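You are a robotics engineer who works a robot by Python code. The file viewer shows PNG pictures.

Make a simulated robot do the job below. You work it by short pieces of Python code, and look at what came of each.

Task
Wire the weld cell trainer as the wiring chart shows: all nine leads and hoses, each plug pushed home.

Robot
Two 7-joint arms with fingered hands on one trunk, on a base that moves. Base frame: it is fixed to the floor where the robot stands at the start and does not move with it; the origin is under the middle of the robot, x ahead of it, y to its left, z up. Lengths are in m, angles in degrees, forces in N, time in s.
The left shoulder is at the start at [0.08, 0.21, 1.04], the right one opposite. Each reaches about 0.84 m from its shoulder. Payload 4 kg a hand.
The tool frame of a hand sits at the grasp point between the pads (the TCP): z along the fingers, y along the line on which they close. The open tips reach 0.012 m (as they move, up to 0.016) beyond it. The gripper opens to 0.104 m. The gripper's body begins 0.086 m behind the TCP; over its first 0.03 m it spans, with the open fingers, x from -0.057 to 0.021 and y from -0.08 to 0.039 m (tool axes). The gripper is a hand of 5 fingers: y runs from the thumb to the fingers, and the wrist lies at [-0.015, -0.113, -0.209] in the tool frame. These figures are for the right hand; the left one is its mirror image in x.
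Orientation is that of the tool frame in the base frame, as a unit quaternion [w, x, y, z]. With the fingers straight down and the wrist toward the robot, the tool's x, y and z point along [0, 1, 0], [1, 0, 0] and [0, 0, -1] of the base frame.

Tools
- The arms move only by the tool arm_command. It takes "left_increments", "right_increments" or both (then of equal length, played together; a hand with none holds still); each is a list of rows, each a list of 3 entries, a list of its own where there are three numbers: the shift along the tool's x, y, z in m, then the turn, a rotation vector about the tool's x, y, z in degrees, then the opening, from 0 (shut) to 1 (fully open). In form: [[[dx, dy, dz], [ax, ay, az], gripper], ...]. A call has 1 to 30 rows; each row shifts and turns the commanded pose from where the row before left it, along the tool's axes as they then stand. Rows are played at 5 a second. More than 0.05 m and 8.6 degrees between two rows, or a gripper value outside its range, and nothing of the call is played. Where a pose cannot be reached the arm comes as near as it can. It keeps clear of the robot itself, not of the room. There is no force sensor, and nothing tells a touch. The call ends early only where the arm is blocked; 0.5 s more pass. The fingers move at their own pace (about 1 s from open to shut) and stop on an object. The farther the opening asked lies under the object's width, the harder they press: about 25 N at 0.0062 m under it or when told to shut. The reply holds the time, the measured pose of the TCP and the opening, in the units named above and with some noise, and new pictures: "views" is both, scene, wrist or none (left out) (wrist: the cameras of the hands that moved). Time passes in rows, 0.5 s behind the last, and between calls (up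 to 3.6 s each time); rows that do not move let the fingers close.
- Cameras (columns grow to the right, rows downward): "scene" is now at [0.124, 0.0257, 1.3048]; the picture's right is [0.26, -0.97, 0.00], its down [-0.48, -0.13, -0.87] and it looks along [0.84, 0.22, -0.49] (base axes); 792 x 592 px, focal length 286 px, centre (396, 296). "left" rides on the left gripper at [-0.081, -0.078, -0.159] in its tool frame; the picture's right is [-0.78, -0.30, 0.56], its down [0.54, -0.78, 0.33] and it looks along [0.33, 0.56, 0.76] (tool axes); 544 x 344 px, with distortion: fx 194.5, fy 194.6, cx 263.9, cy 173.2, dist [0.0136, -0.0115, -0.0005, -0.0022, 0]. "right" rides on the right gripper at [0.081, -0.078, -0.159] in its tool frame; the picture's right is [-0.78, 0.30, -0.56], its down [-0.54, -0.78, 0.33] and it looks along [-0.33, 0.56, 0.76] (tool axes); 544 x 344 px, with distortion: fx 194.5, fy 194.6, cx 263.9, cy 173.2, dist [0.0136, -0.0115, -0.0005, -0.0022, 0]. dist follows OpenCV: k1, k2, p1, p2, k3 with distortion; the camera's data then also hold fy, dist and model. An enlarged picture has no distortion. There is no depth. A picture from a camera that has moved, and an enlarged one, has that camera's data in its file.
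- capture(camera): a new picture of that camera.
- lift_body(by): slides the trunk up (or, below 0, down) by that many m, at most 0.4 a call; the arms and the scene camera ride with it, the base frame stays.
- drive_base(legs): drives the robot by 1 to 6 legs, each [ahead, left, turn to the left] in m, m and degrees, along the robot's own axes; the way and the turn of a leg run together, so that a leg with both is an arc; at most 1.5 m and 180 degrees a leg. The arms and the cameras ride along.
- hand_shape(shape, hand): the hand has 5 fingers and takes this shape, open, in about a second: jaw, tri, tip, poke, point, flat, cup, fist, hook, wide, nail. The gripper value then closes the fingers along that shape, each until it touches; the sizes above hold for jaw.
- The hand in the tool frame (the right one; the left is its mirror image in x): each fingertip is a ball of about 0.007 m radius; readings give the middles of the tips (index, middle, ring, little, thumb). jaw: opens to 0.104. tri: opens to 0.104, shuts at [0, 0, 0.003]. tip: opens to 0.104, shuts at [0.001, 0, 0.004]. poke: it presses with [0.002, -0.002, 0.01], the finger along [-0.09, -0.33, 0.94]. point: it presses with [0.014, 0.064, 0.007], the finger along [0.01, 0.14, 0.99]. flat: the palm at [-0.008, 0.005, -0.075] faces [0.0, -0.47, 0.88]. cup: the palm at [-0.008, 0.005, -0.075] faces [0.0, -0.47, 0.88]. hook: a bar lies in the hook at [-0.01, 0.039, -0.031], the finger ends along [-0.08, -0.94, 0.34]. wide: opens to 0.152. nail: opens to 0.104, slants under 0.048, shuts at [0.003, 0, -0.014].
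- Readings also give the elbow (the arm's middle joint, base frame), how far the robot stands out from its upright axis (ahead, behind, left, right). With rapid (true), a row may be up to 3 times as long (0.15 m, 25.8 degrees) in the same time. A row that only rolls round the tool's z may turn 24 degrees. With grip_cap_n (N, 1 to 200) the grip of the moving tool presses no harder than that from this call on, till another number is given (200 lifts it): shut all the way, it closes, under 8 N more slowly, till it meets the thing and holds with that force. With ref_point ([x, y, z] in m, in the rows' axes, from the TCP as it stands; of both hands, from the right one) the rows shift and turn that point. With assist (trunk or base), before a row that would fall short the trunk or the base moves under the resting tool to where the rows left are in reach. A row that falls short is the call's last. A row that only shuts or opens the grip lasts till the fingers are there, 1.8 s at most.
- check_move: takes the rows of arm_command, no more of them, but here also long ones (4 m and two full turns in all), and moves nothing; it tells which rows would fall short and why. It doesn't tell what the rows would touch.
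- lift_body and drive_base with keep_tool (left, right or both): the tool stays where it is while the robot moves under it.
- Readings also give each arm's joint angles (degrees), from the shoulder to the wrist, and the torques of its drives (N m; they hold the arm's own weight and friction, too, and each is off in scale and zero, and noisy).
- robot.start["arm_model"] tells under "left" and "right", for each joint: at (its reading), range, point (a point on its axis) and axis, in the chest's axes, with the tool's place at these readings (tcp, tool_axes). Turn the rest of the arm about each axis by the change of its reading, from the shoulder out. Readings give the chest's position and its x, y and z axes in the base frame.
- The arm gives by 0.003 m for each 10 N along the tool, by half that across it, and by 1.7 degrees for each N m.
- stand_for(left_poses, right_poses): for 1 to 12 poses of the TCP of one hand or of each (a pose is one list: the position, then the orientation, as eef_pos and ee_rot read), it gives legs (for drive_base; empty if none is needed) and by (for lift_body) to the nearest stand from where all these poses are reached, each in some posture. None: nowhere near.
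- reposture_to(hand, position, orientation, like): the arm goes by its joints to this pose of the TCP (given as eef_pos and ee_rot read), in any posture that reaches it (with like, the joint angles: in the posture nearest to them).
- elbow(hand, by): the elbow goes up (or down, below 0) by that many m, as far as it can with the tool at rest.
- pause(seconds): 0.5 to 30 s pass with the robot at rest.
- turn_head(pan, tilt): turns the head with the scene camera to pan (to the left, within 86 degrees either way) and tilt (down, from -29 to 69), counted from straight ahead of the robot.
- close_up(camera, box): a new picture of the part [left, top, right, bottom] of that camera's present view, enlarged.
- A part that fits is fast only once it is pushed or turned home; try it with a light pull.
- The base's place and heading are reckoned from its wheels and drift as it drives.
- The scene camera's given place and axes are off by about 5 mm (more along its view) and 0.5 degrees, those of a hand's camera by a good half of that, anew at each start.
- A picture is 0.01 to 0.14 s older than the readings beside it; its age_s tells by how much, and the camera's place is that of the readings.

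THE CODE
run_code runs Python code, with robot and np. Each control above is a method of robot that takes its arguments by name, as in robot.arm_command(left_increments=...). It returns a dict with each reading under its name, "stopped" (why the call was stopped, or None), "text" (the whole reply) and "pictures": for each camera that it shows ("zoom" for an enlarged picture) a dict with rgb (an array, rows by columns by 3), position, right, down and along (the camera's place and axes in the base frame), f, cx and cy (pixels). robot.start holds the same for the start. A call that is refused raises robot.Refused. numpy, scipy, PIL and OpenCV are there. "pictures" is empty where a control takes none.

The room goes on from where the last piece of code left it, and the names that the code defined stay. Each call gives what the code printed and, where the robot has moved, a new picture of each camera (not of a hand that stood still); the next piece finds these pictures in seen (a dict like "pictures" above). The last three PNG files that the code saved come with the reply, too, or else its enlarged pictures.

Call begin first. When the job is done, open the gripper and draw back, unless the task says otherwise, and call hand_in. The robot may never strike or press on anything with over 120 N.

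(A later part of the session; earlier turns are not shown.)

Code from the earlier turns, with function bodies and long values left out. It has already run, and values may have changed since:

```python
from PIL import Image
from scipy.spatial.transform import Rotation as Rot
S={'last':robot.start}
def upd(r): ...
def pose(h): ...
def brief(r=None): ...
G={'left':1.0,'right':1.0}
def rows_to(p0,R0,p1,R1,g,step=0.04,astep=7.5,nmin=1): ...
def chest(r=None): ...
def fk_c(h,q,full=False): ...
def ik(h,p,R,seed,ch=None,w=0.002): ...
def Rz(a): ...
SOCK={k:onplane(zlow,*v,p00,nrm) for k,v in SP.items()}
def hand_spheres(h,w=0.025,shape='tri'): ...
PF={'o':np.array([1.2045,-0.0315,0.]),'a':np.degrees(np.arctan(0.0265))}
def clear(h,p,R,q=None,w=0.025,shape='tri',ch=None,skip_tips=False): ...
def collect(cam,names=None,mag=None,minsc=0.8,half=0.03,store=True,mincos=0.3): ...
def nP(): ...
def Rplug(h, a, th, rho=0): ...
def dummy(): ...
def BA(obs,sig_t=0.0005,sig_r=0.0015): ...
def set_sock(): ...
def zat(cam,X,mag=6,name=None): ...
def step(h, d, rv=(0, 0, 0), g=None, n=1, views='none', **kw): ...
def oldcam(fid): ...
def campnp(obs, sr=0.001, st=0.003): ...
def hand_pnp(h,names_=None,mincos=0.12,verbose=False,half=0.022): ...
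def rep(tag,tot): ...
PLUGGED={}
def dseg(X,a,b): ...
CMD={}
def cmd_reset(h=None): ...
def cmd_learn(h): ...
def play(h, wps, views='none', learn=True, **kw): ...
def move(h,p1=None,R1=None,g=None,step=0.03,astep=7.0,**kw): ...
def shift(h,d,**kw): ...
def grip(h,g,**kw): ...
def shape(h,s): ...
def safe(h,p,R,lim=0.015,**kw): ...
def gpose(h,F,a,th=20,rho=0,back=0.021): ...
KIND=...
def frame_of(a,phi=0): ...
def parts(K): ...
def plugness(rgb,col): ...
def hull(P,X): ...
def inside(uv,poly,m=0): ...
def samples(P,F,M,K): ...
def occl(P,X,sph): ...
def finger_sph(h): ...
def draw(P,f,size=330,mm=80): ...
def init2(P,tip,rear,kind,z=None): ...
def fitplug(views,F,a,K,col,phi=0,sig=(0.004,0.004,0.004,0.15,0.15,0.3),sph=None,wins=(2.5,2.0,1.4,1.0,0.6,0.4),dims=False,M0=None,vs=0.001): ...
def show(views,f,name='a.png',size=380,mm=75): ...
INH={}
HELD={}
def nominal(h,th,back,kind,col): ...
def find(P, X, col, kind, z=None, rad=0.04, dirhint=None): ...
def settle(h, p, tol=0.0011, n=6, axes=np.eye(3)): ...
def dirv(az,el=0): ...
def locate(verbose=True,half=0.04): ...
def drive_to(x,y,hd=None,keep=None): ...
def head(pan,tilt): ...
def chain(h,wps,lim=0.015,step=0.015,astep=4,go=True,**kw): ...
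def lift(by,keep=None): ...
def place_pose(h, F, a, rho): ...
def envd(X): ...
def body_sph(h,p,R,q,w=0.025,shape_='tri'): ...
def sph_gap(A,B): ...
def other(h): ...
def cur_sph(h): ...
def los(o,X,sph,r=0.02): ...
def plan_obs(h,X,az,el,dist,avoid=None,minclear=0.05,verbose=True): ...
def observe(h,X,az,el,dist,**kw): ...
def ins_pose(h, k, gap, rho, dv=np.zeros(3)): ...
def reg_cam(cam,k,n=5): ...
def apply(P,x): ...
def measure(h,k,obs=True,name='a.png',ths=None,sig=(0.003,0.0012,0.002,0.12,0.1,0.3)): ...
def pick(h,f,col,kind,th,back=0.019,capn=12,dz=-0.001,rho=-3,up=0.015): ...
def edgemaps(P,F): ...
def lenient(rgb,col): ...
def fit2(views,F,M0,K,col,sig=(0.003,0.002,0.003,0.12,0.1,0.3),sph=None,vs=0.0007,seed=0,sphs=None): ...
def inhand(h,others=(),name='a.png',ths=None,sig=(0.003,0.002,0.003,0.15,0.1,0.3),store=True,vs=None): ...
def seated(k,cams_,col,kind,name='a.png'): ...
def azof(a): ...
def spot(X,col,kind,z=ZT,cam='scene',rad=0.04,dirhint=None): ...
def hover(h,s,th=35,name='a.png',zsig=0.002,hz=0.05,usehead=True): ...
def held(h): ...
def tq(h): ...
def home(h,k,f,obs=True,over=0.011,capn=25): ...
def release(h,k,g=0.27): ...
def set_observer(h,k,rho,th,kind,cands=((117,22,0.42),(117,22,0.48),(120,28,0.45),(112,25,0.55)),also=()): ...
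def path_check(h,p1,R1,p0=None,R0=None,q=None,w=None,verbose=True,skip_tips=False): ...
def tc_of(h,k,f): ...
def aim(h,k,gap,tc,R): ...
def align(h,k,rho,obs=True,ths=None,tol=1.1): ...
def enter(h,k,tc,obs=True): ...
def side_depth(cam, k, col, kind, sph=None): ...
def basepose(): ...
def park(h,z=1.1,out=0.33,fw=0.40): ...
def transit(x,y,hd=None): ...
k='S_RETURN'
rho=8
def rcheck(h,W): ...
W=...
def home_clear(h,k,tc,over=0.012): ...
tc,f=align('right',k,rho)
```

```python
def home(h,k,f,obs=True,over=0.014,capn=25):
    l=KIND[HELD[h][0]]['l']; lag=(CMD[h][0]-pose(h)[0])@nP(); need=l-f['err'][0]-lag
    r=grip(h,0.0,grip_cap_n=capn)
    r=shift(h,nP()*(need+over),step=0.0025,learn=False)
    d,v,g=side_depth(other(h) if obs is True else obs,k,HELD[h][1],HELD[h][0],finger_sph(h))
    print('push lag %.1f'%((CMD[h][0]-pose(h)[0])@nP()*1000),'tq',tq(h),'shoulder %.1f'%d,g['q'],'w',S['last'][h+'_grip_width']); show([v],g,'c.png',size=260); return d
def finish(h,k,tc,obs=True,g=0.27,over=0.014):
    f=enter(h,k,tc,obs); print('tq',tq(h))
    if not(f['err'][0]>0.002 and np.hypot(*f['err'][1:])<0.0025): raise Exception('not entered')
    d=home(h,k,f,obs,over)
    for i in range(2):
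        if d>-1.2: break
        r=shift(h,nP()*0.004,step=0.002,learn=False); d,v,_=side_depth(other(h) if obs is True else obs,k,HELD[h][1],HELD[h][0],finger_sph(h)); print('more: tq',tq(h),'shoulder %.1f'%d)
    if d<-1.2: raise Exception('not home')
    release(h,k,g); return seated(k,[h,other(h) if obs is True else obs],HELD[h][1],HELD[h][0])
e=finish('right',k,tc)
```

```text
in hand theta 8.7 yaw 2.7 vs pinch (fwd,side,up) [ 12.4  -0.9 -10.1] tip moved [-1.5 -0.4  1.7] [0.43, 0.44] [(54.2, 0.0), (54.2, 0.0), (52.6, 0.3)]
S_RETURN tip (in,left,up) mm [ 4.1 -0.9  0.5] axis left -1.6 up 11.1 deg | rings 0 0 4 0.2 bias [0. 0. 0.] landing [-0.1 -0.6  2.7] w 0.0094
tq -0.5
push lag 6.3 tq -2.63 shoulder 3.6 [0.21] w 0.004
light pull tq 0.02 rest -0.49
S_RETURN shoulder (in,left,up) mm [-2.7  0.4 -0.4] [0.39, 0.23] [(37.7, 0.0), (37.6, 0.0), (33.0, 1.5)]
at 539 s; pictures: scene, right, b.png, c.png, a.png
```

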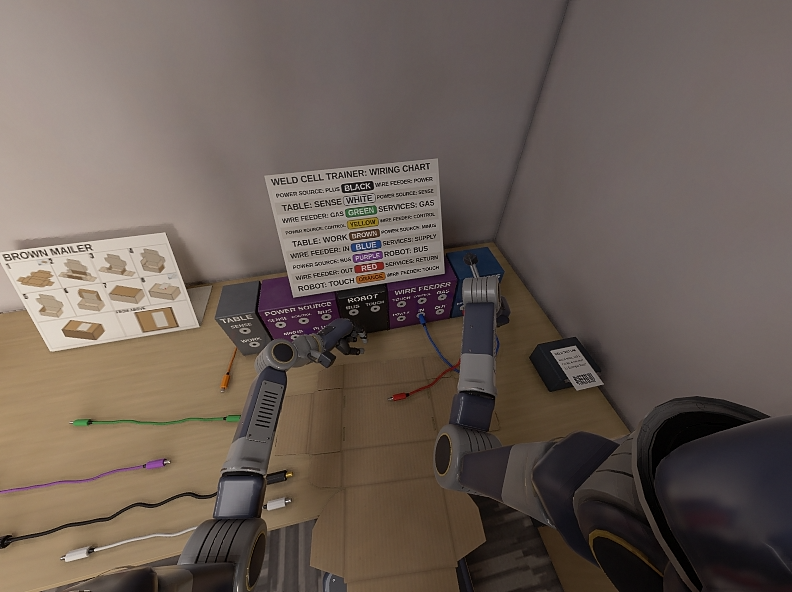

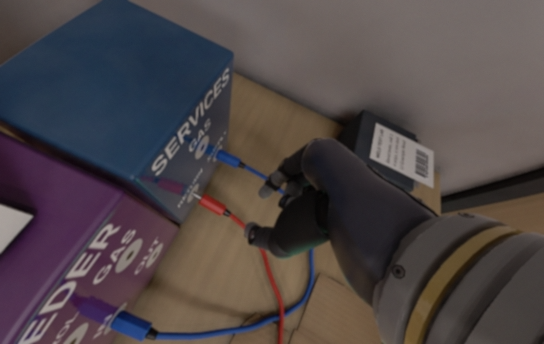

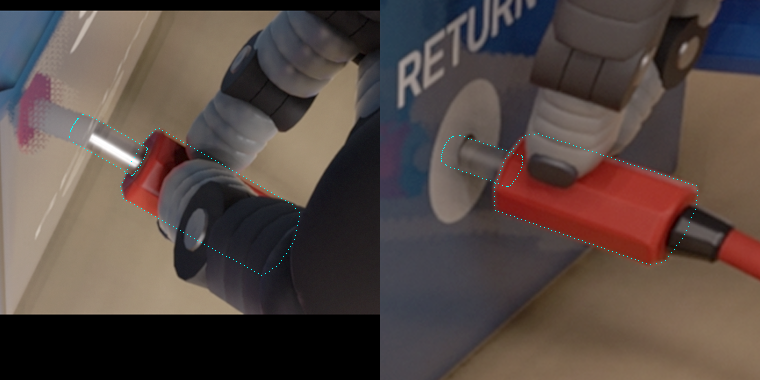

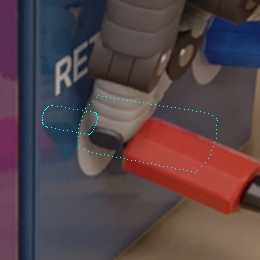

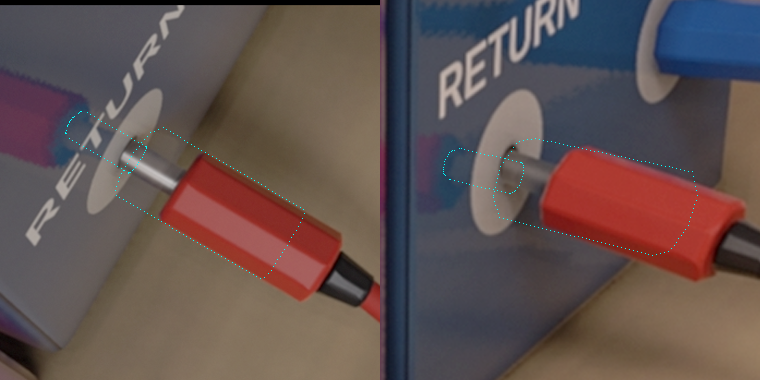

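```python
del PLUGGED[k]
def hanging(h,k,depth,tilt,col,kind,oc=None):
    K=KIND[kind]; a=Rz(PF['a'])@dirv(0,tilt); F=SOCK[k]-a*(K['l']-depth); vs=[]
    for c in (h,oc or other(h)):
        x,n,e=reg_cam(c,k); vs.append(apply(zat(c,F-a*0.012,6),x))
        if c==h: bias=x[:3]
    f=fit2(vs,F,frame_of(a),K,col,sig=(0.003,0.002,0.002,0.1,0.1,0.4)); Rp=Rz(PF['a'])
    print('tip',(Rp.T@(f['tip']-SOCK[k])*1000).round(1),'axis',np.degrees(Rp.T@f['a'])[1:].round(1),f['q'],f['alt'],'bias',(bias*1000).round(1)); show(vs,f); f['bias']=bias; return f
f=hanging('right',k,0.004,11,'red','hose')
```

```text
tip [2.6 0.2 0.7] axis [-3. 11.] [0.64, 0.48] [(107.7, 0.0), (107.6, 0.0), (107.3, 0.2)] bias [ 1.1  1.1 -0.9]
at 539 s; pictures: a.png
```

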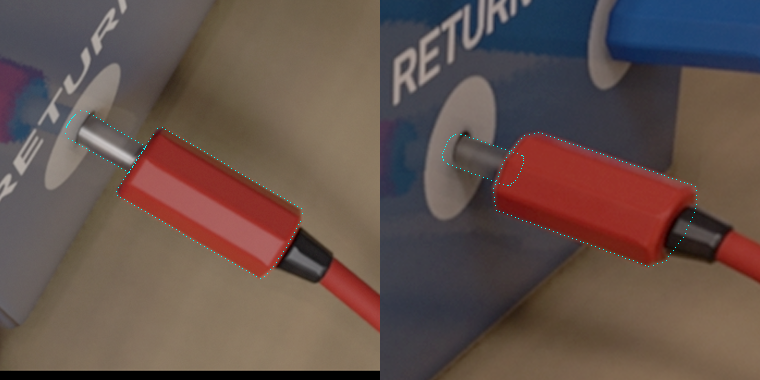

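```python
Cc=f['F']-0.022*f['a']-f['bias']*0.7+[0,0,-0.0008]; Rg=Rplug('right',Rz(-2)@nP(),32,0); pg=Cc-Rg@[0.001,0,0.0035]
r=safe('right',pg+[-0.005,0,0.03],Rg,lim=0.006); r=move('right',pg+[0,0,0.008],step=0.008); r=move('right',pg,step=0.004)
for i in range(4):
    e=pose('right')[0]-pg; print((e*1000).round(1))
    if abs(e[2])<0.0011 and abs(e[1])<0.0016: break
    r=move('right',pg+[0,0,0.003]); r=move('right',pg)
r=grip('right',0,grip_cap_n=12); r=upd(robot.pause(seconds=0.6))
p,R=pose('right'); INH['right']=(R.T@(f['F']-f['bias']-p),R.T@f['M'])
dz=SOCK[k]-(f['F']-0.022*f['a']); dz-=nP()*(dz@nP()); print(dz)
r=shift('right',dz+nP()*0.002,step=0.002,learn=False)
f=measure('right',k,ths=[30])
```

```text
[-1.6  0.7 -0.2]
[ 0.     -0.0021  0.0063]
in hand theta 29.3 yaw 4.9 vs pinch (fwd,side,up) [22.3 -2.9 -2.2] tip moved [-5.8 -3.9  6.3] [0.71, 0.37] [(78.8, 0.0), (77.3, 0.1), (77.0, 0.1)]
S_RETURN tip (in,left,up) mm [ 2.8 -0.3 -0.2] axis left -7.2 up 2.3 deg | rings 3 0.5 5 0.4 bias [1.2 0.1 0.5] landing [-1.8 -1.   0.3] w 0.0097
at 545 s; pictures: scene, right, a.png
```

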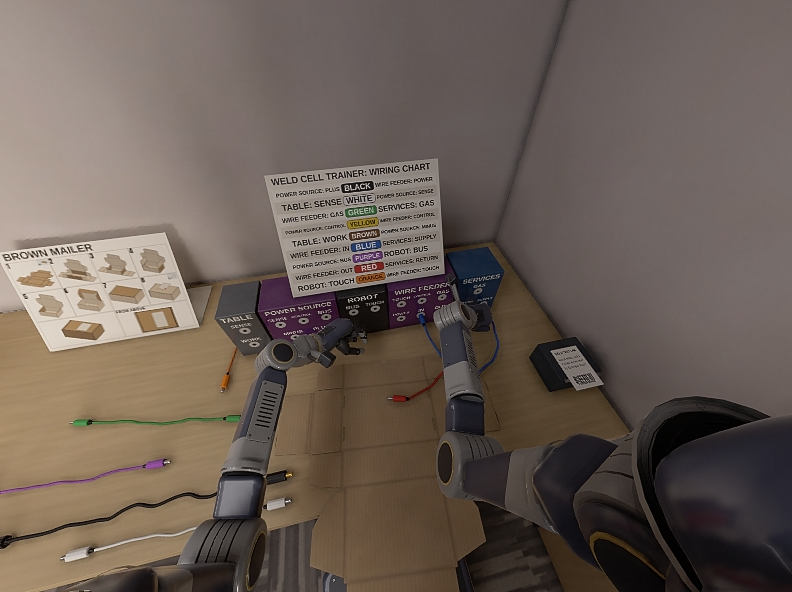

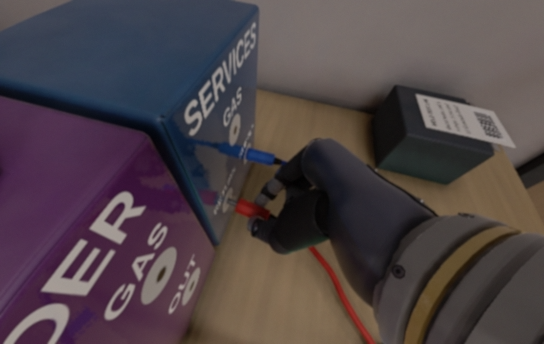

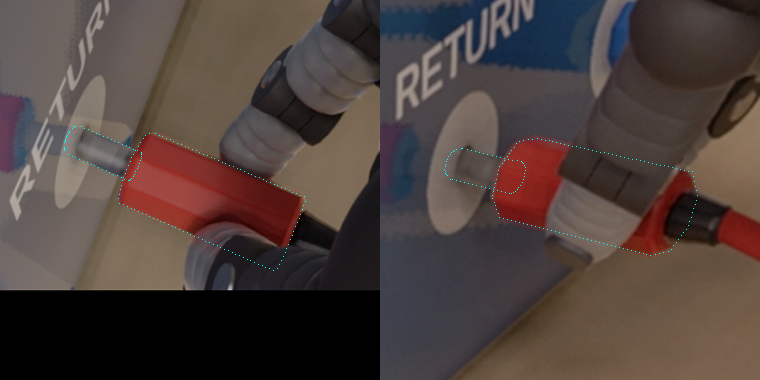

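```python
def straighten(h,f,fwd):
    d=Rz(PF['a'])@np.array([fwd,f['ax'][1]*0.034,f['ax'][2]*0.034]); return shift(h,d,step=0.002,learn=False)
r=straighten('right',f,0.002)
r=shift('right',nP()*0.004,step=0.002,learn=False)
f=measure('right',k); print(tq('right'))
```

```text
in hand theta 19.3 yaw -2.2 vs pinch (fwd,side,up) [ 15.6  -0.7 -10.2] tip moved [-5.4 -2.5 -1.5] [0.5, 0.42] [(56.5, 0.0), (55.9, 0.1), (55.0, 1.0)]
S_RETURN tip (in,left,up) mm [4.  0.5 2. ] axis left 0.1 up 12.6 deg | rings 3 0.2 4 0.3 bias [-0.   2.   0.4] landing [-0.2 -0.8  2.2] w 0.006
-0.49
at 547 s; pictures: scene, right, a.png
```

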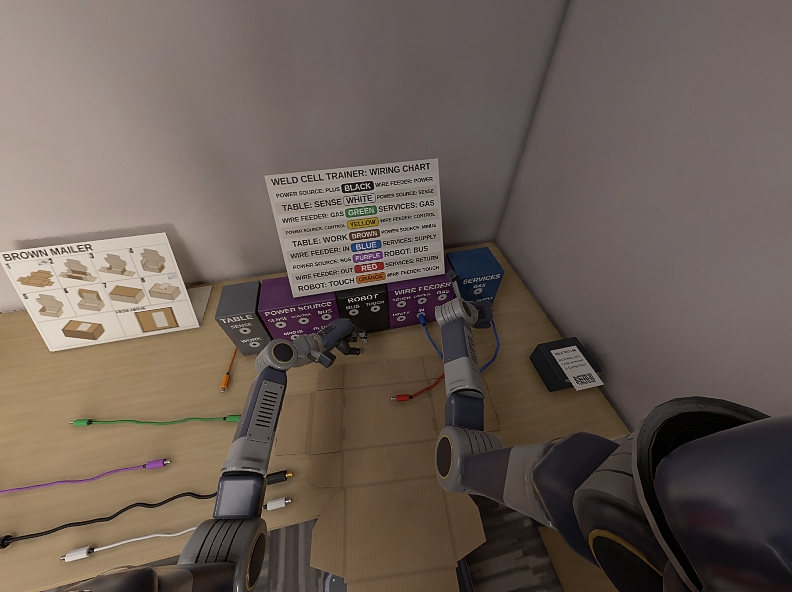

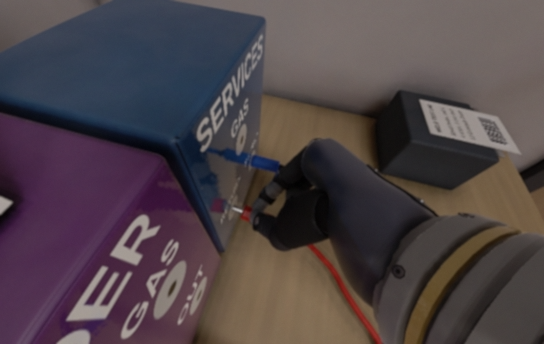

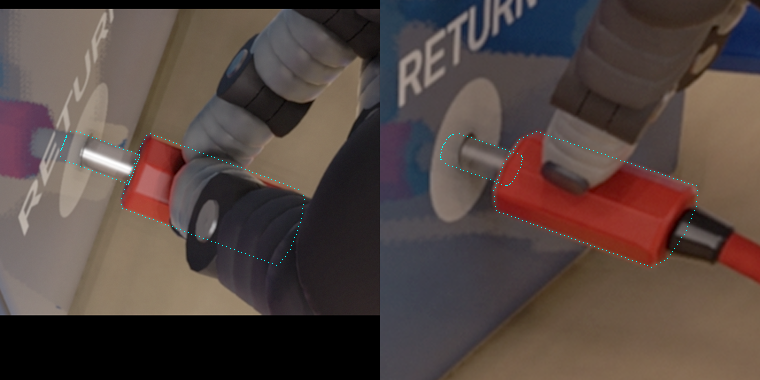

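```python
r=grip('right',0.27); r=shift('right',[-0.03,0,0.04],step=0.012)
f=hanging('right',k,0.0035,12,'red','hose'); M=f['M']; print('roll of flats',np.degrees(np.arctan2(M[2,1],M[2,2])))
def regrasp(h,k,f,low=0.002,back=0.022,th=32,rho=0,capn=12):
    m=1 if h=='right' else -1
    Cc=f['F']-back*f['a']-f['bias']*0.7+[0,0,-low]; Rg=Rplug(h,nP(),th,rho); pg=Cc-Rg@[0.001*m,0,0.0035]
    r=safe(h,pg+[-0.005,0,0.03],Rg,lim=0.006); r=move(h,pg+[0,0,0.008],step=0.008); r=move(h,pg,step=0.004)
    for i in range(4):
        e=pose(h)[0]-pg; print('landed',(e*1000).round(1))
        if abs(e[2])<0.0011 and abs(e[1])<0.0016: break
        r=move(h,pg+[0,0,0.003]); r=move(h,pg)
    r=grip(h,0,grip_cap_n=capn); r=upd(robot.pause(seconds=0.5))
    p,R=pose(h); INH[h]=(R.T@(f['F']-f['bias']-p),R.T@f['M'])
    return measure(h,k)
f=regrasp('right',k,f,low=0.0025)
```

```text
tip [ 4.1 -0.3 -0.4] axis [-1.6  7.8] [0.62, 0.48] [(104.8, 0.0), (104.8, 0.1), (104.3, 0.2)] bias [0.7 0.6 0.1]
roll of flats 13.53551960503766
landed [0.8 0.4 1. ]
in hand theta 25.5 yaw 2.4 vs pinch (fwd,side,up) [21.8  0.2  3.7] tip moved [ 0.6  1.1 -0.8] [0.64, 0.36] [(77.2, 0.0), (76.9, 0.3), (76.8, 0.3)]
S_RETURN tip (in,left,up) mm [ 3.7 -0.4 -0.3] axis left -2.7 up 6.3 deg | rings 3 0.3 4 0.4 bias [ 0.3  1.6 -0.8] landing [0.6 0.1 1. ] w 0.0093
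at 554 s; pictures: scene, right, a.png
```

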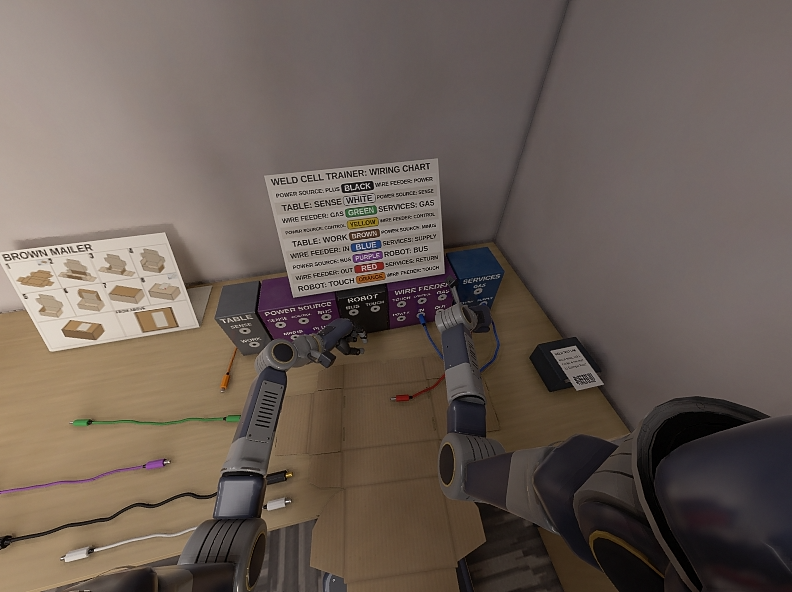

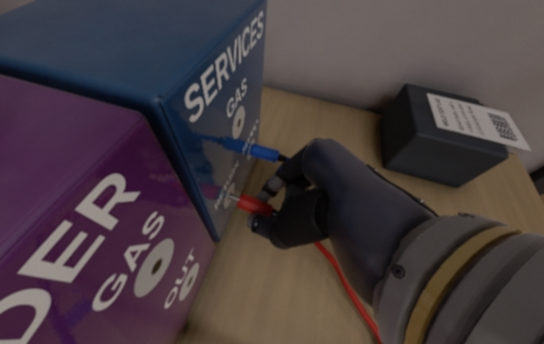

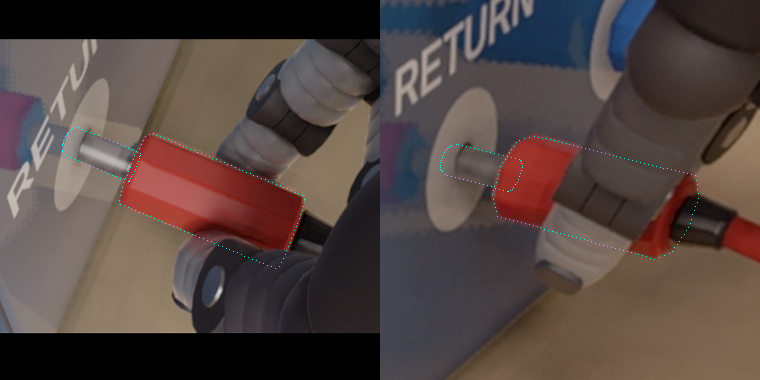

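```python
r=straighten('right',f,0.001)
f=measure('right',k,name=None)
r=straighten('right',f,0.005)
f=measure('right',k); print(tq('right'))
```

```text
in hand theta 31.8 yaw 1.7 vs pinch (fwd,side,up) [20.4 -0.4  4. ] tip moved [-2.5 -1.1  2.6] [0.7, 0.36] [(82.2, 0.0), (82.0, 0.2), (79.8, 0.2)]
S_RETURN tip (in,left,up) mm [ 3.7 -0.5 -0.5] axis left -1.9 up -0.1 deg | rings 3 0.3 5 0.4 bias [ 0.7  0.4 -0.3] landing [-0.2  1.6  0.4] w 0.0092
in hand theta 34.9 yaw 1.0 vs pinch (fwd,side,up) [21.7 -0.4  5. ] tip moved [ 0.9 -0.4  1.5] [0.6, 0.32] [(70.6, 0.0), (70.1, 0.3), (70.0, 0.7)]
S_RETURN tip (in,left,up) mm [ 7.6 -1.3 -2.4] axis left -0.9 up -3.0 deg | rings 3 0.2 4 0.4 bias [-1.   0.7 -0.5] landing [-1.1  0.9 -0.4] w 0.0092
-1.5
at 556 s; pictures: scene, right, a.png
```

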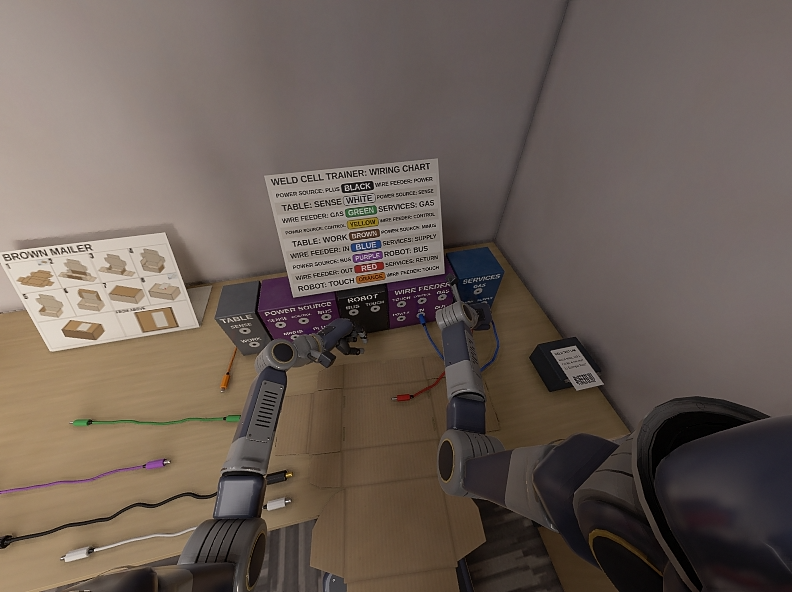

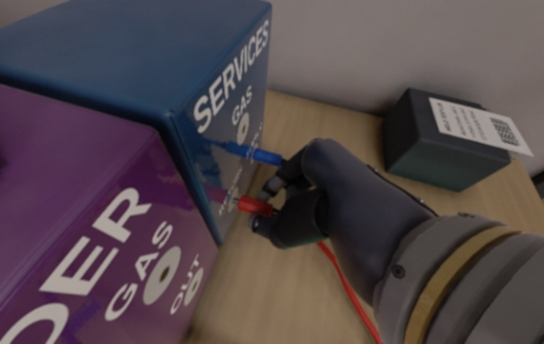

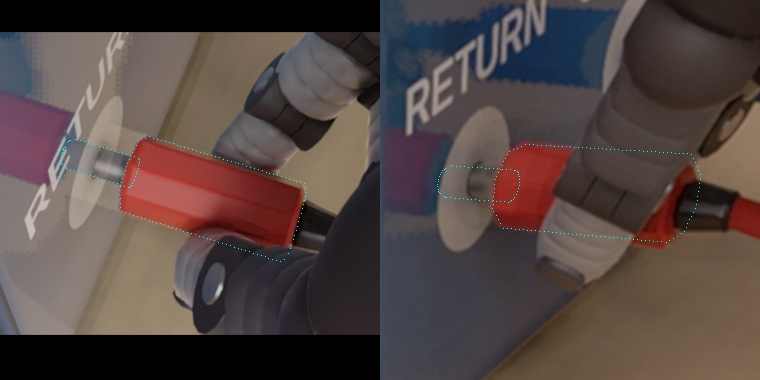

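```python
r=shift('right',[0,0,-0.001],learn=False)
d=home('right',k,f,capn=20)
if -1.2<d<0.8:
    release('right',k); e=seated(k,['right','left'],'red','hose')
```

```text
push lag 9.2 tq -4.02 shoulder -2.0 [0.32] w 0.0091
at 559 s; pictures: scene, right, c.png
```

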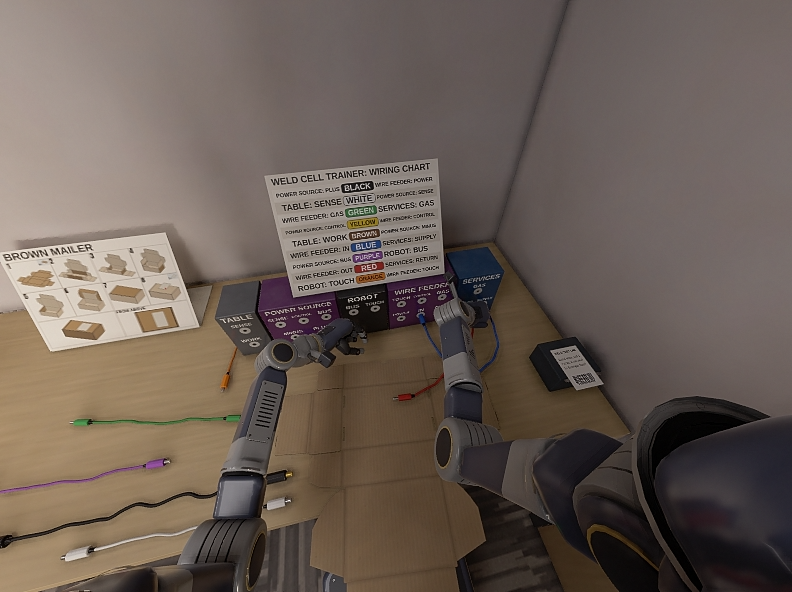

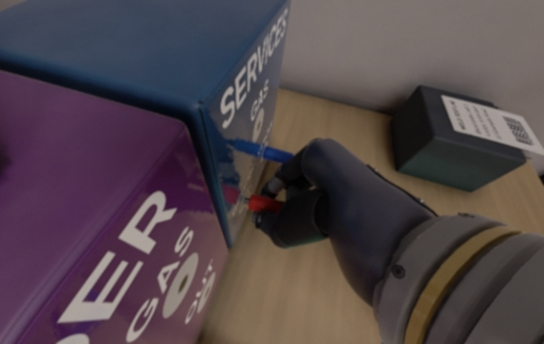

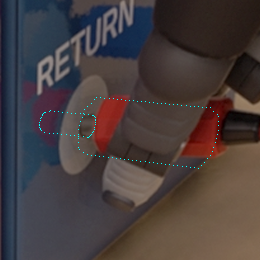

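```python
lag=(CMD['right'][0]-pose('right')[0])@nP()
r=shift('right',-nP()*(lag+0.002),step=0.003,learn=False); r=grip('right',0.27); r=shift('right',[-0.008,0,0.03],step=0.008); r=shift('right',[-0.03,0,0.015])
f=hanging('right',k,0.010,0,'red','hose'); M=f['M']; print('roll of flats',np.degrees(np.arctan2(M[2,1],M[2,2])))
```

```text
tip [ 8.5 -0.3 -0.2] axis [-0.2  1.8] [0.56, 0.39] [(89.6, 0.0), (89.0, 0.4), (88.9, 0.6)] bias [0.8 2.2 0.4]
roll of flats 18.257088039914915
at 564 s; pictures: scene, right, a.png
```

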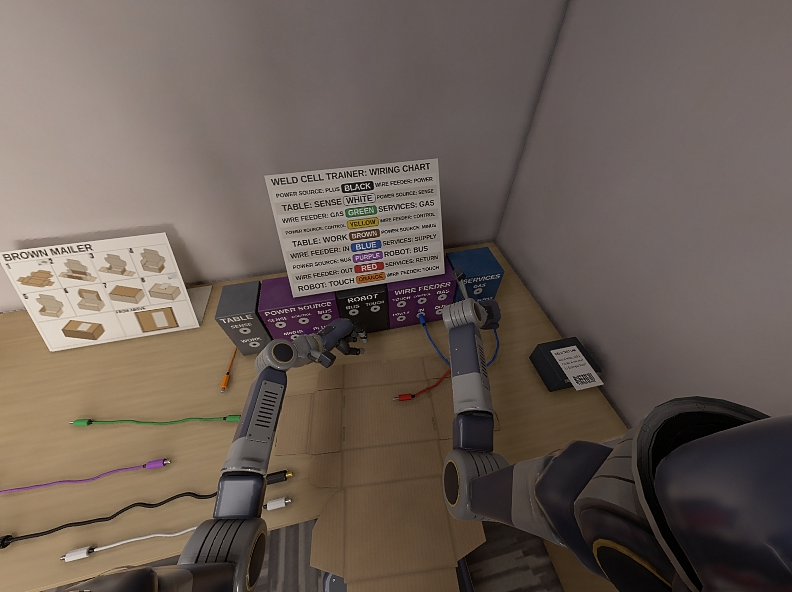

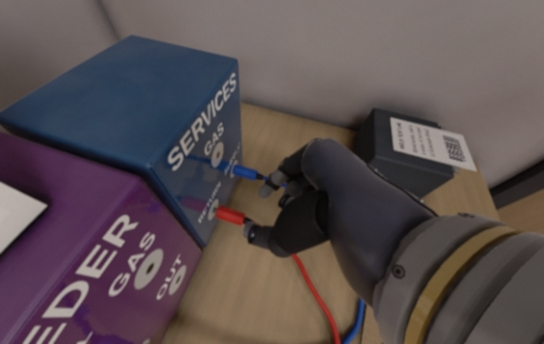

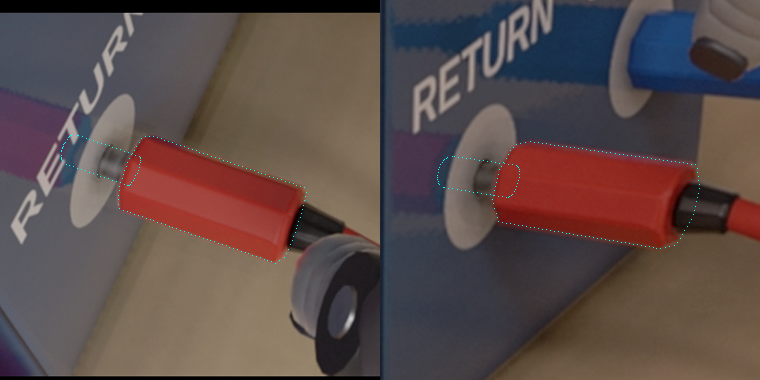

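```python
f=regrasp('right',k,f,low=0.0,back=0.023,rho=14,capn=20)
def home(h,k,f,obs=True,over=0.014,capn=25,upc=0.18):
    l=KIND[HELD[h][0]]['l']; lag=(CMD[h][0]-pose(h)[0])@nP(); need=l-f['err'][0]-lag
    r=grip(h,0.0,grip_cap_n=capn); p0=CMD[h][0].copy(); t0=tq(h)
    r=shift(h,nP()*(need+over)+[0,0,upc*over],step=0.0025,learn=False)
    d,v,g=side_depth(other(h) if obs is True else obs,k,HELD[h][1],HELD[h][0],finger_sph(h))
    print('push: landing',((pose(h)[0]-CMD[h][0])*1000).round(1),'rot',np.degrees(Rot.from_matrix(pose(h)[1]@CMD[h][1].T).as_rotvec()).round(1),'tq',t0,tq(h),'shoulder %.1f'%d,g['q'],'w',S['last'][h+'_grip_width']); show([v],g,'c.png',size=260); return d
if abs(f['off'][2])<0.0025: d=home('right',k,f)
```

```text
landed [-0.7 -0.1 -0.2]
in hand theta 31.6 yaw -0.3 vs pinch (fwd,side,up) [24.  -2.1  2.2] tip moved [-0.  -2.  -0.2] [0.68, 0.33] [(76.5, 0.0), (76.5, 0.1), (76.3, 0.1)]
S_RETURN tip (in,left,up) mm [ 8.2 -0.3 -0.2] axis left 0.3 up 0.4 deg | rings 3 0.2 4 0.4 bias [ 0.7  0.3 -0.3] landing [-0.5 -0.2 -0.4] w 0.0106
push: landing [-11.   -2.3  -1.4] rot [ 0.   1.1 -0.4] tq -0.88 -4.34 shoulder -2.0 [0.32] w 0.0098
at 572 s; pictures: scene, right, a.png, c.png
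```

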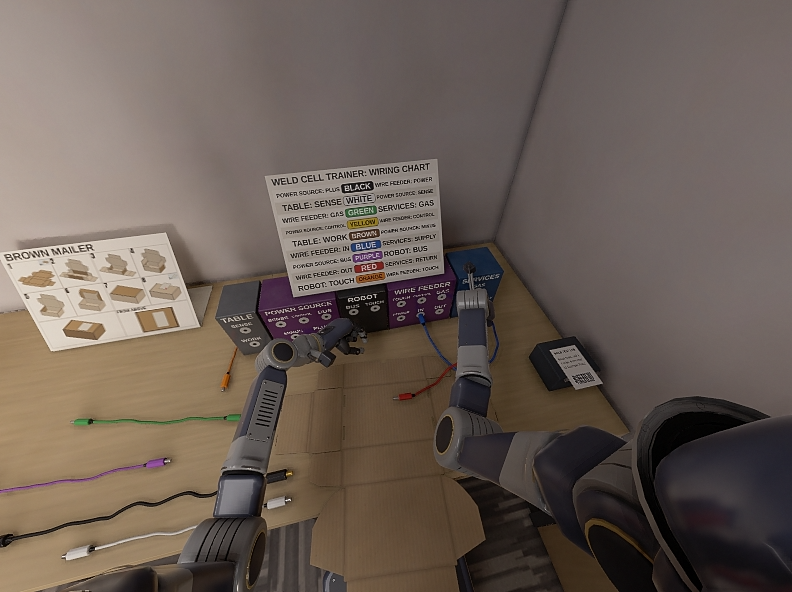

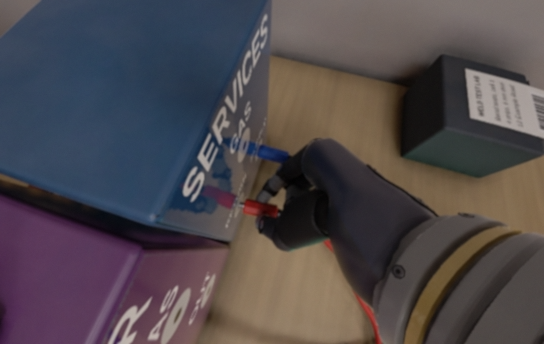

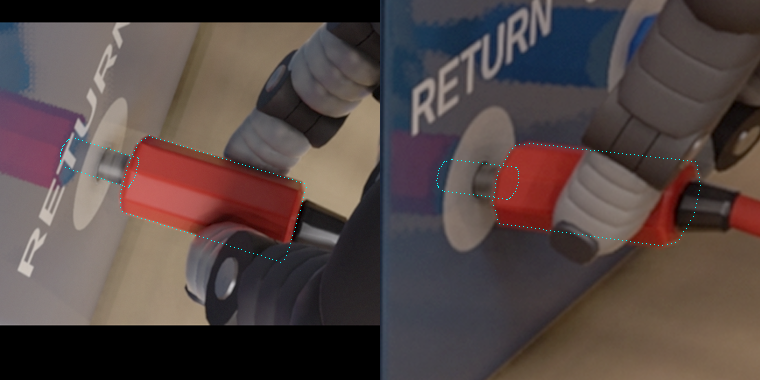

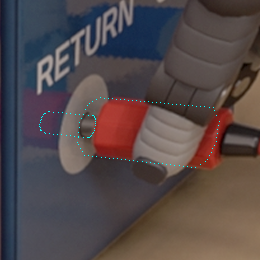

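```python
def depth_now(h,k,obs=True):
    oc=other(h) if obs is True else obs; kind,col=HELD[h]; K=KIND[kind]; x,n,e=reg_cam(oc,k); v=apply(zat(oc,SOCK[k]-nP()*0.02,6),x); sp=finger_sph(h)
    fs=[fit2([v],SOCK[k]-nP()*d,frame_of(nP()),dict(K,l=max(d,0.0026)+0.002),col,sig=(0.002,0.0004,0.0004,0.03,0.03,0.4),sph=sp) for d in (0.0004,0.0055)]
    f=max(fs,key=lambda f:f['alt'][0][0]); f['K']=K; return (f['F']-SOCK[k])@nP()*1000,v,f
p0=CMD['right'][0].copy(); ims=[]
for dy,dz in [(-0.0025,0),(-0.0025,-0.003),(-0.005,-0.0015),(-0.0025,0.002)]:
    r=move('right',p0+[0,dy,dz],step=0.002,learn=False)
    d,v,g=depth_now('right',k); print(dy,dz,'shoulder %.1f'%d,g['q'],S['last']['right_joint torques'],((pose('right')[0]-CMD['right'][0])*1000).round(1)); ims.append(draw(v,g,260,65))
    if d>-1.2: break
Image.fromarray(np.hstack(ims)).save('a.png')
```

```text
-0.0025 0 shoulder -6.5 [0.39] [-2.61, 17.62, -4.96, 6.49, 0.5, -4.36, 0.39] [-10.7  -0.2  -1.4]
-0.0025 -0.003 shoulder -6.6 [0.38] [-2.54, 15.28, -4.38, 6.02, 0.36, -4.0, 0.43] [-11.   -0.2   2.7]
-0.005 -0.0015 shoulder -6.6 [0.39] [0.08, 16.73, -3.69, 6.99, -0.14, -4.36, 0.38] [-10.6   1.1  -0.5]
-0.0025 0.002 shoulder -6.4 [0.4] [-2.32, 18.72, -5.58, 8.41, 0.07, -4.43, 0.5] [-9.5 -1.2 -2.8]
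at 574 s; pictures: scene, a.png
```

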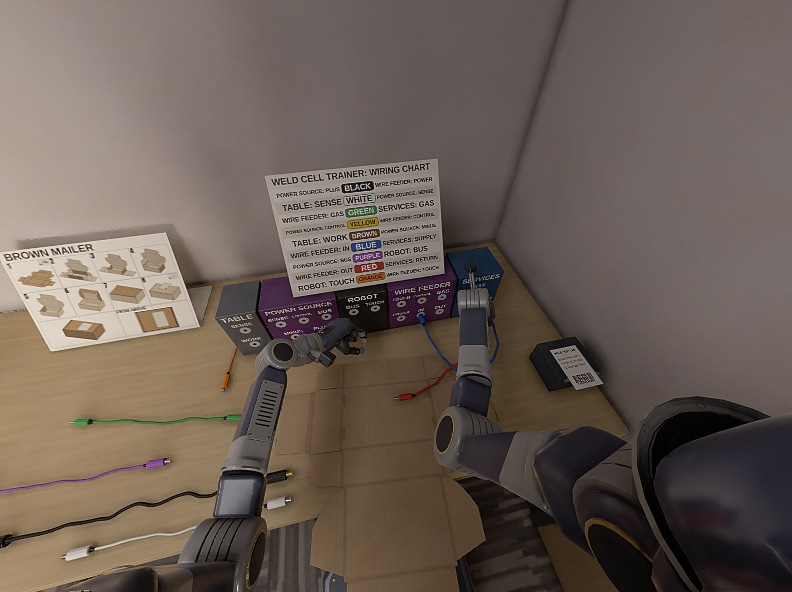

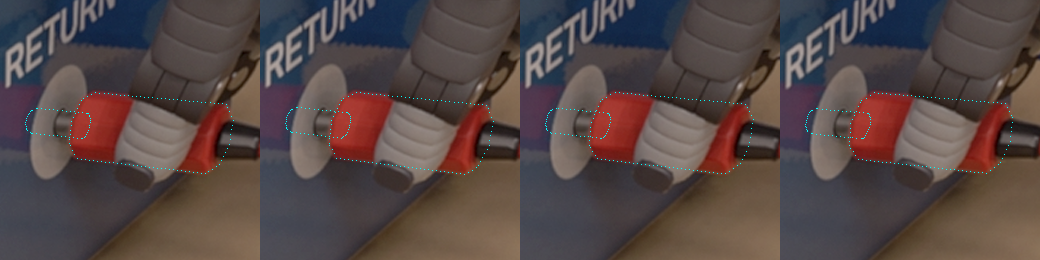

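```python
def roll_about(h,k,deg,base=None,step=0.002):
    p,R=CMD[h][:2]; Rr=Rot.from_rotvec(nP()*np.radians(deg)).as_matrix(); pm=pose(h)[0]
    c=p+R@[0,0,0.0035]
    return move(h,c+Rr@(p-c),Rr@R,step=step,astep=3,learn=False)
r=move('right',p0+[0,-0.0025,-0.001],step=0.002,learn=False); ims=[]
for dg in (-8,-8,-8):
    r=roll_about('right',k,dg)
    d,v,g=depth_now('right',k); M=g['M']; print(dg,'shoulder %.1f'%d,'roll %.0f'%np.degrees(np.arctan2(M[2,1],M[2,2])),g['q'],S['last']['right_joint torques'],((pose('right')[0]-CMD['right'][0])*1000).round(1)); ims.append(draw(v,g,260,65))
    if d>-1.2: break
Image.fromarray(np.hstack(ims)).save('a.png')
```

```text
-8 shoulder -6.4 roll 1 [0.37] [-2.85, 16.62, -5.06, 7.25, -0.24, -4.31, 0.4] [-9.1  0.2  0.6]
-8 shoulder -6.3 roll -4 [0.37] [-2.48, 15.47, -4.61, 6.58, -0.76, -4.06, 0.4] [-8.7  0.2  0.5]
-8 shoulder -5.6 roll -11 [0.32] [-1.79, 15.58, -4.44, 7.31, -1.21, -3.45, 0.38] [-8.8  0.5  0. ]
at 578 s; pictures: scene, right, a.png
```

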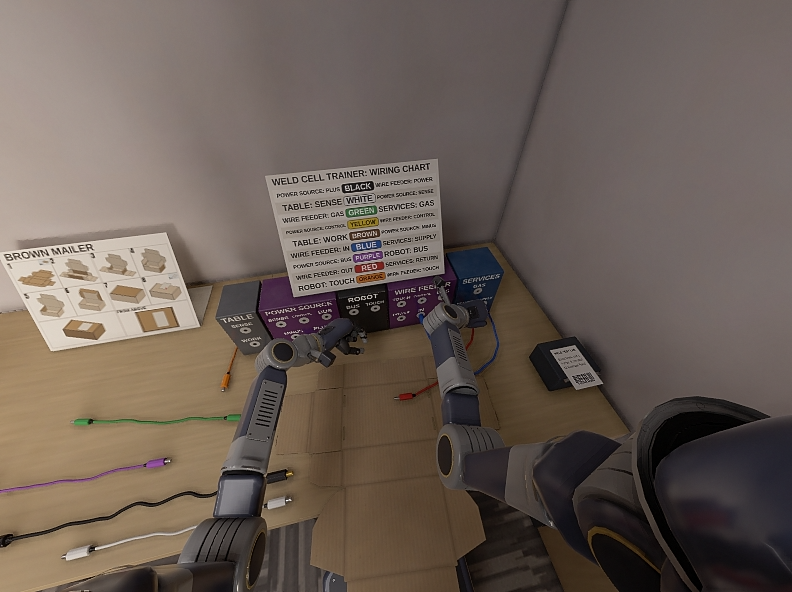

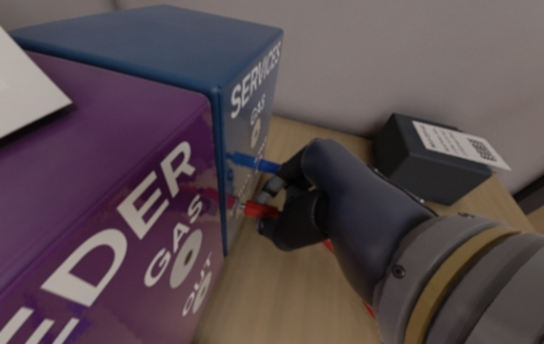

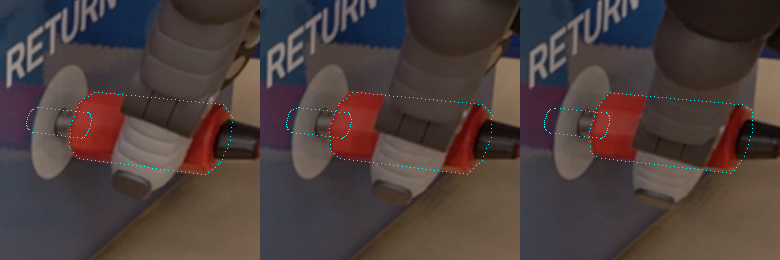

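```python
def letgo(h,g=0.27):
    lag=(CMD[h][0]-pose(h)[0])@nP()
    r=shift(h,-nP()*(lag+0.002),step=0.003,learn=False); r=grip(h,g); r=shift(h,[-0.008,0,0.03],step=0.008)
letgo('right'); r=move('right',CMD['right'][0]+[-0.03,0,0.01],Rplug('right',nP(),38,0))
f=hanging('right',k,0.008,0,'red','hose')
def bootgrip(h,k,f,th=38,rho=0,capn=15):
    m=1 if h=='right' else -1; K=KIND[HELD[h][0]]
    Cc=f['F']-(K['L']+0.0095)*f['a']-f['bias']*0.7; Rg=Rplug(h,nP(),th,rho); pg=Cc-Rg@[0.001*m,0,0.0035]
    r=safe(h,pg+[-0.005,0,0.03],Rg,lim=0.006); r=move(h,pg+[0,0,0.008],step=0.008); r=move(h,pg,step=0.004)
    for i in range(4):
        e=pose(h)[0]-pg; print('landed',(e*1000).round(1))
        if abs(e[2])<0.001 and abs(e[1])<0.0016: break
        r=move(h,pg+[0,0,0.003]); r=move(h,pg)
    r=grip(h,0,grip_cap_n=capn); r=upd(robot.pause(seconds=0.5)); print('w',r[h+'_grip_width'])
bootgrip('right',k,f)
ims=[]
for dd in (0,0.010):
    if dd: r=shift('right',nP()*dd+[0,0,0.1*dd],step=0.0025,learn=False)
    d,v,g=depth_now('right',k); print('shoulder %.1f'%d,g['q'],S['last']['right_joint torques'],((pose('right')[0]-CMD['right'][0])*1000).round(1),S['last']['right_grip_width']); ims.append(draw(v,dict(g,F=g['F']),330,85))
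ims.append(draw(zat('right',g['F']-nP()*0.02,6),g,330,85))
Image.fromarray(np.hstack(ims)).save('a.png')
```

```text
tip [ 9.7 -0.1 -0.4] axis [0.5 0.6] [0.54, 0.43] [(91.9, 0.0), (91.8, 0.1), (91.0, 0.3)] bias [0.6 1.1 0.7]
landed [0.1 0.9 0.7]
w 0.0004
shoulder -5.2 [0.47] [-1.93, 8.47, -2.62, 5.75, -0.56, -1.06, 0.1] [-0.2 -1.1  0.8] 0.0004
shoulder -5.3 [0.48] [-3.22, 11.46, -4.6, 4.28, 0.07, -2.69, 0.17] [-5.9 -2.8  0.5] 0.0001
at 589 s; pictures: scene, right, a.png
```

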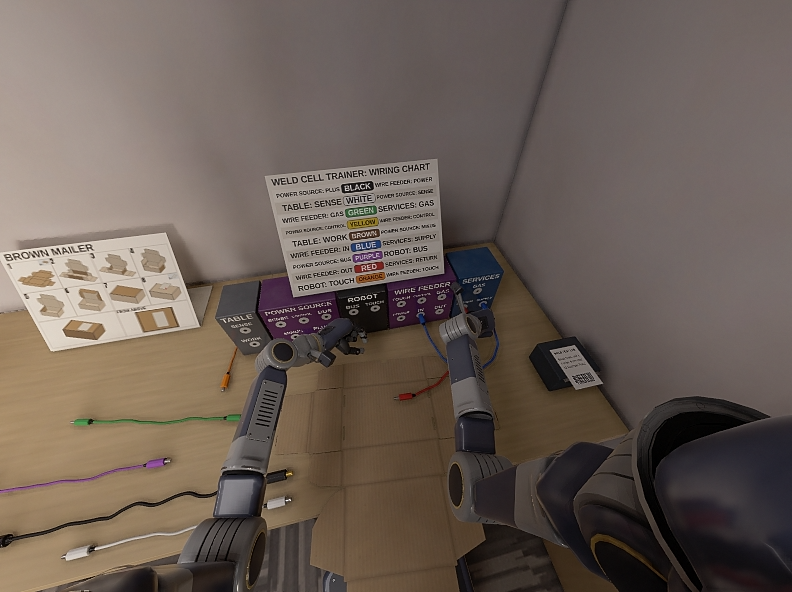

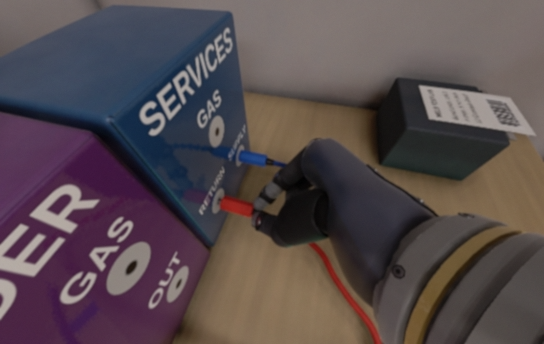

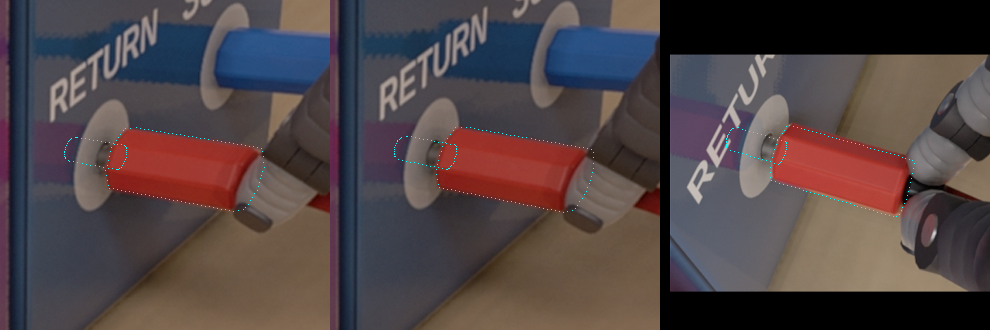

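```python
def force(h,tau0,tau=None):
    q=S['last'][h+'_joint angles']; tau=np.array(S['last'][h+'_joint torques'] if tau is None else tau)-tau0
    p,R,pts,axs=fk_c(h,q,True); J=np.cross(axs,p-pts); w=1/np.array([0.8,0.9,0.6,0.7,0.2,0.2,0.08])
    Fc=np.linalg.lstsq(J*w[:,None],tau*w,rcond=None)[0]; return (Rz(PF['a']).T@chest()[1]@Fc).round(1)
tau0=np.array([-1.93, 8.47, -2.62, 5.75, -0.56, -0.95, 0.05]); print(force('right',tau0))
ims=[]
for dd in (0.007,0.006,0.005,0.005):
    r=shift('right',nP()*dd+[0,0.3*dd,0.1*dd],step=0.0025,learn=False)
    d,v,g=depth_now('right',k); print('shoulder %.1f'%d,g['q'],force('right',tau0),((pose('right')[0]-CMD['right'][0])*1000).round(1),S['last']['right_grip_width']); ims.append(draw(v,g,260,85))
    if d>-1.2 or r['stopped']: break
Image.fromarray(np.hstack(ims)).save('a.png')
```

```text
[13.3 -0.8 -6.2]
shoulder -5.1 [0.49] [19.7 -0.3 -4.1] [-11.3  -4.2  -0.9] 0.0001
shoulder -0.9 [0.46] [21.3  2.1 -4.5] [-13.5  -6.4   1.9] 0.0001
at 591 s; pictures: scene, right, a.png
```

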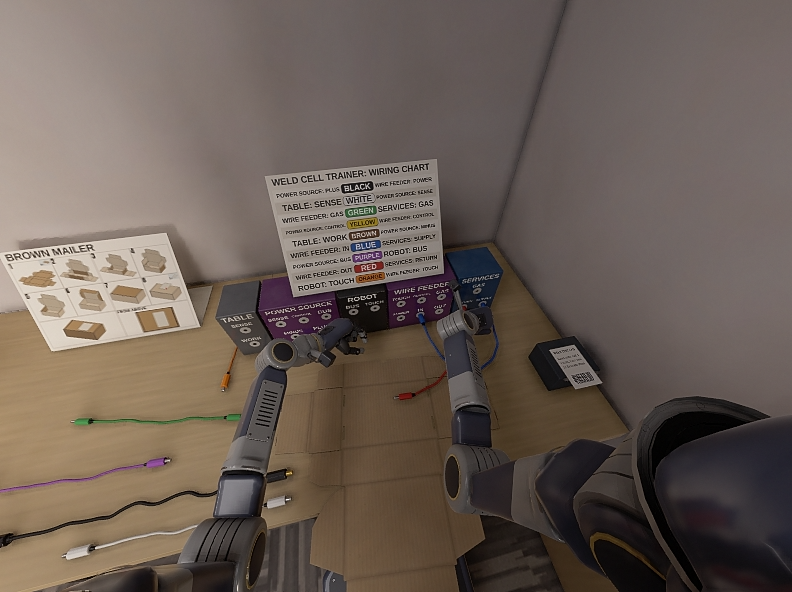

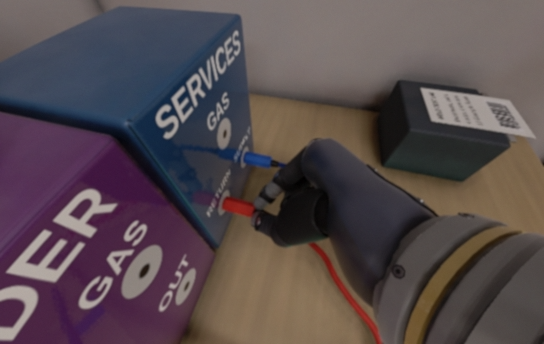

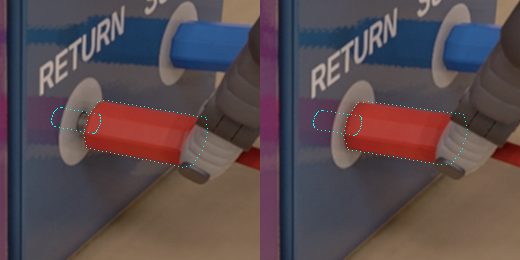

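```python
r=shift('right',nP()*0.004+[0,0,0.003],step=0.0025,learn=False)
d,v,g=depth_now('right',k); print('shoulder %.1f'%d,force('right',tau0))
def backoff(h,g=0.27):
    e=pose(h)[0]-CMD[h][0]; r=shift(h,e-nP()*0.003,step=0.004,learn=False); r=grip(h,g); r=shift(h,[-0.008,0,0.03],step=0.01); r=shift(h,[-0.04,0,0.03],step=0.02)
backoff('right'); PLUGGED[k]='red'
e=seated(k,['right','left'],'red','hose')
```

```text
shoulder -0.7 [27.8  0.3 -3.4]
S_RETURN shoulder (in,left,up) mm [-0.7 -0.5  0. ] [0.57, 0.48] [(99.3, 0.0), (96.4, 0.2), (95.4, 0.2)]
at 598 s; pictures: scene, right, a.png
```

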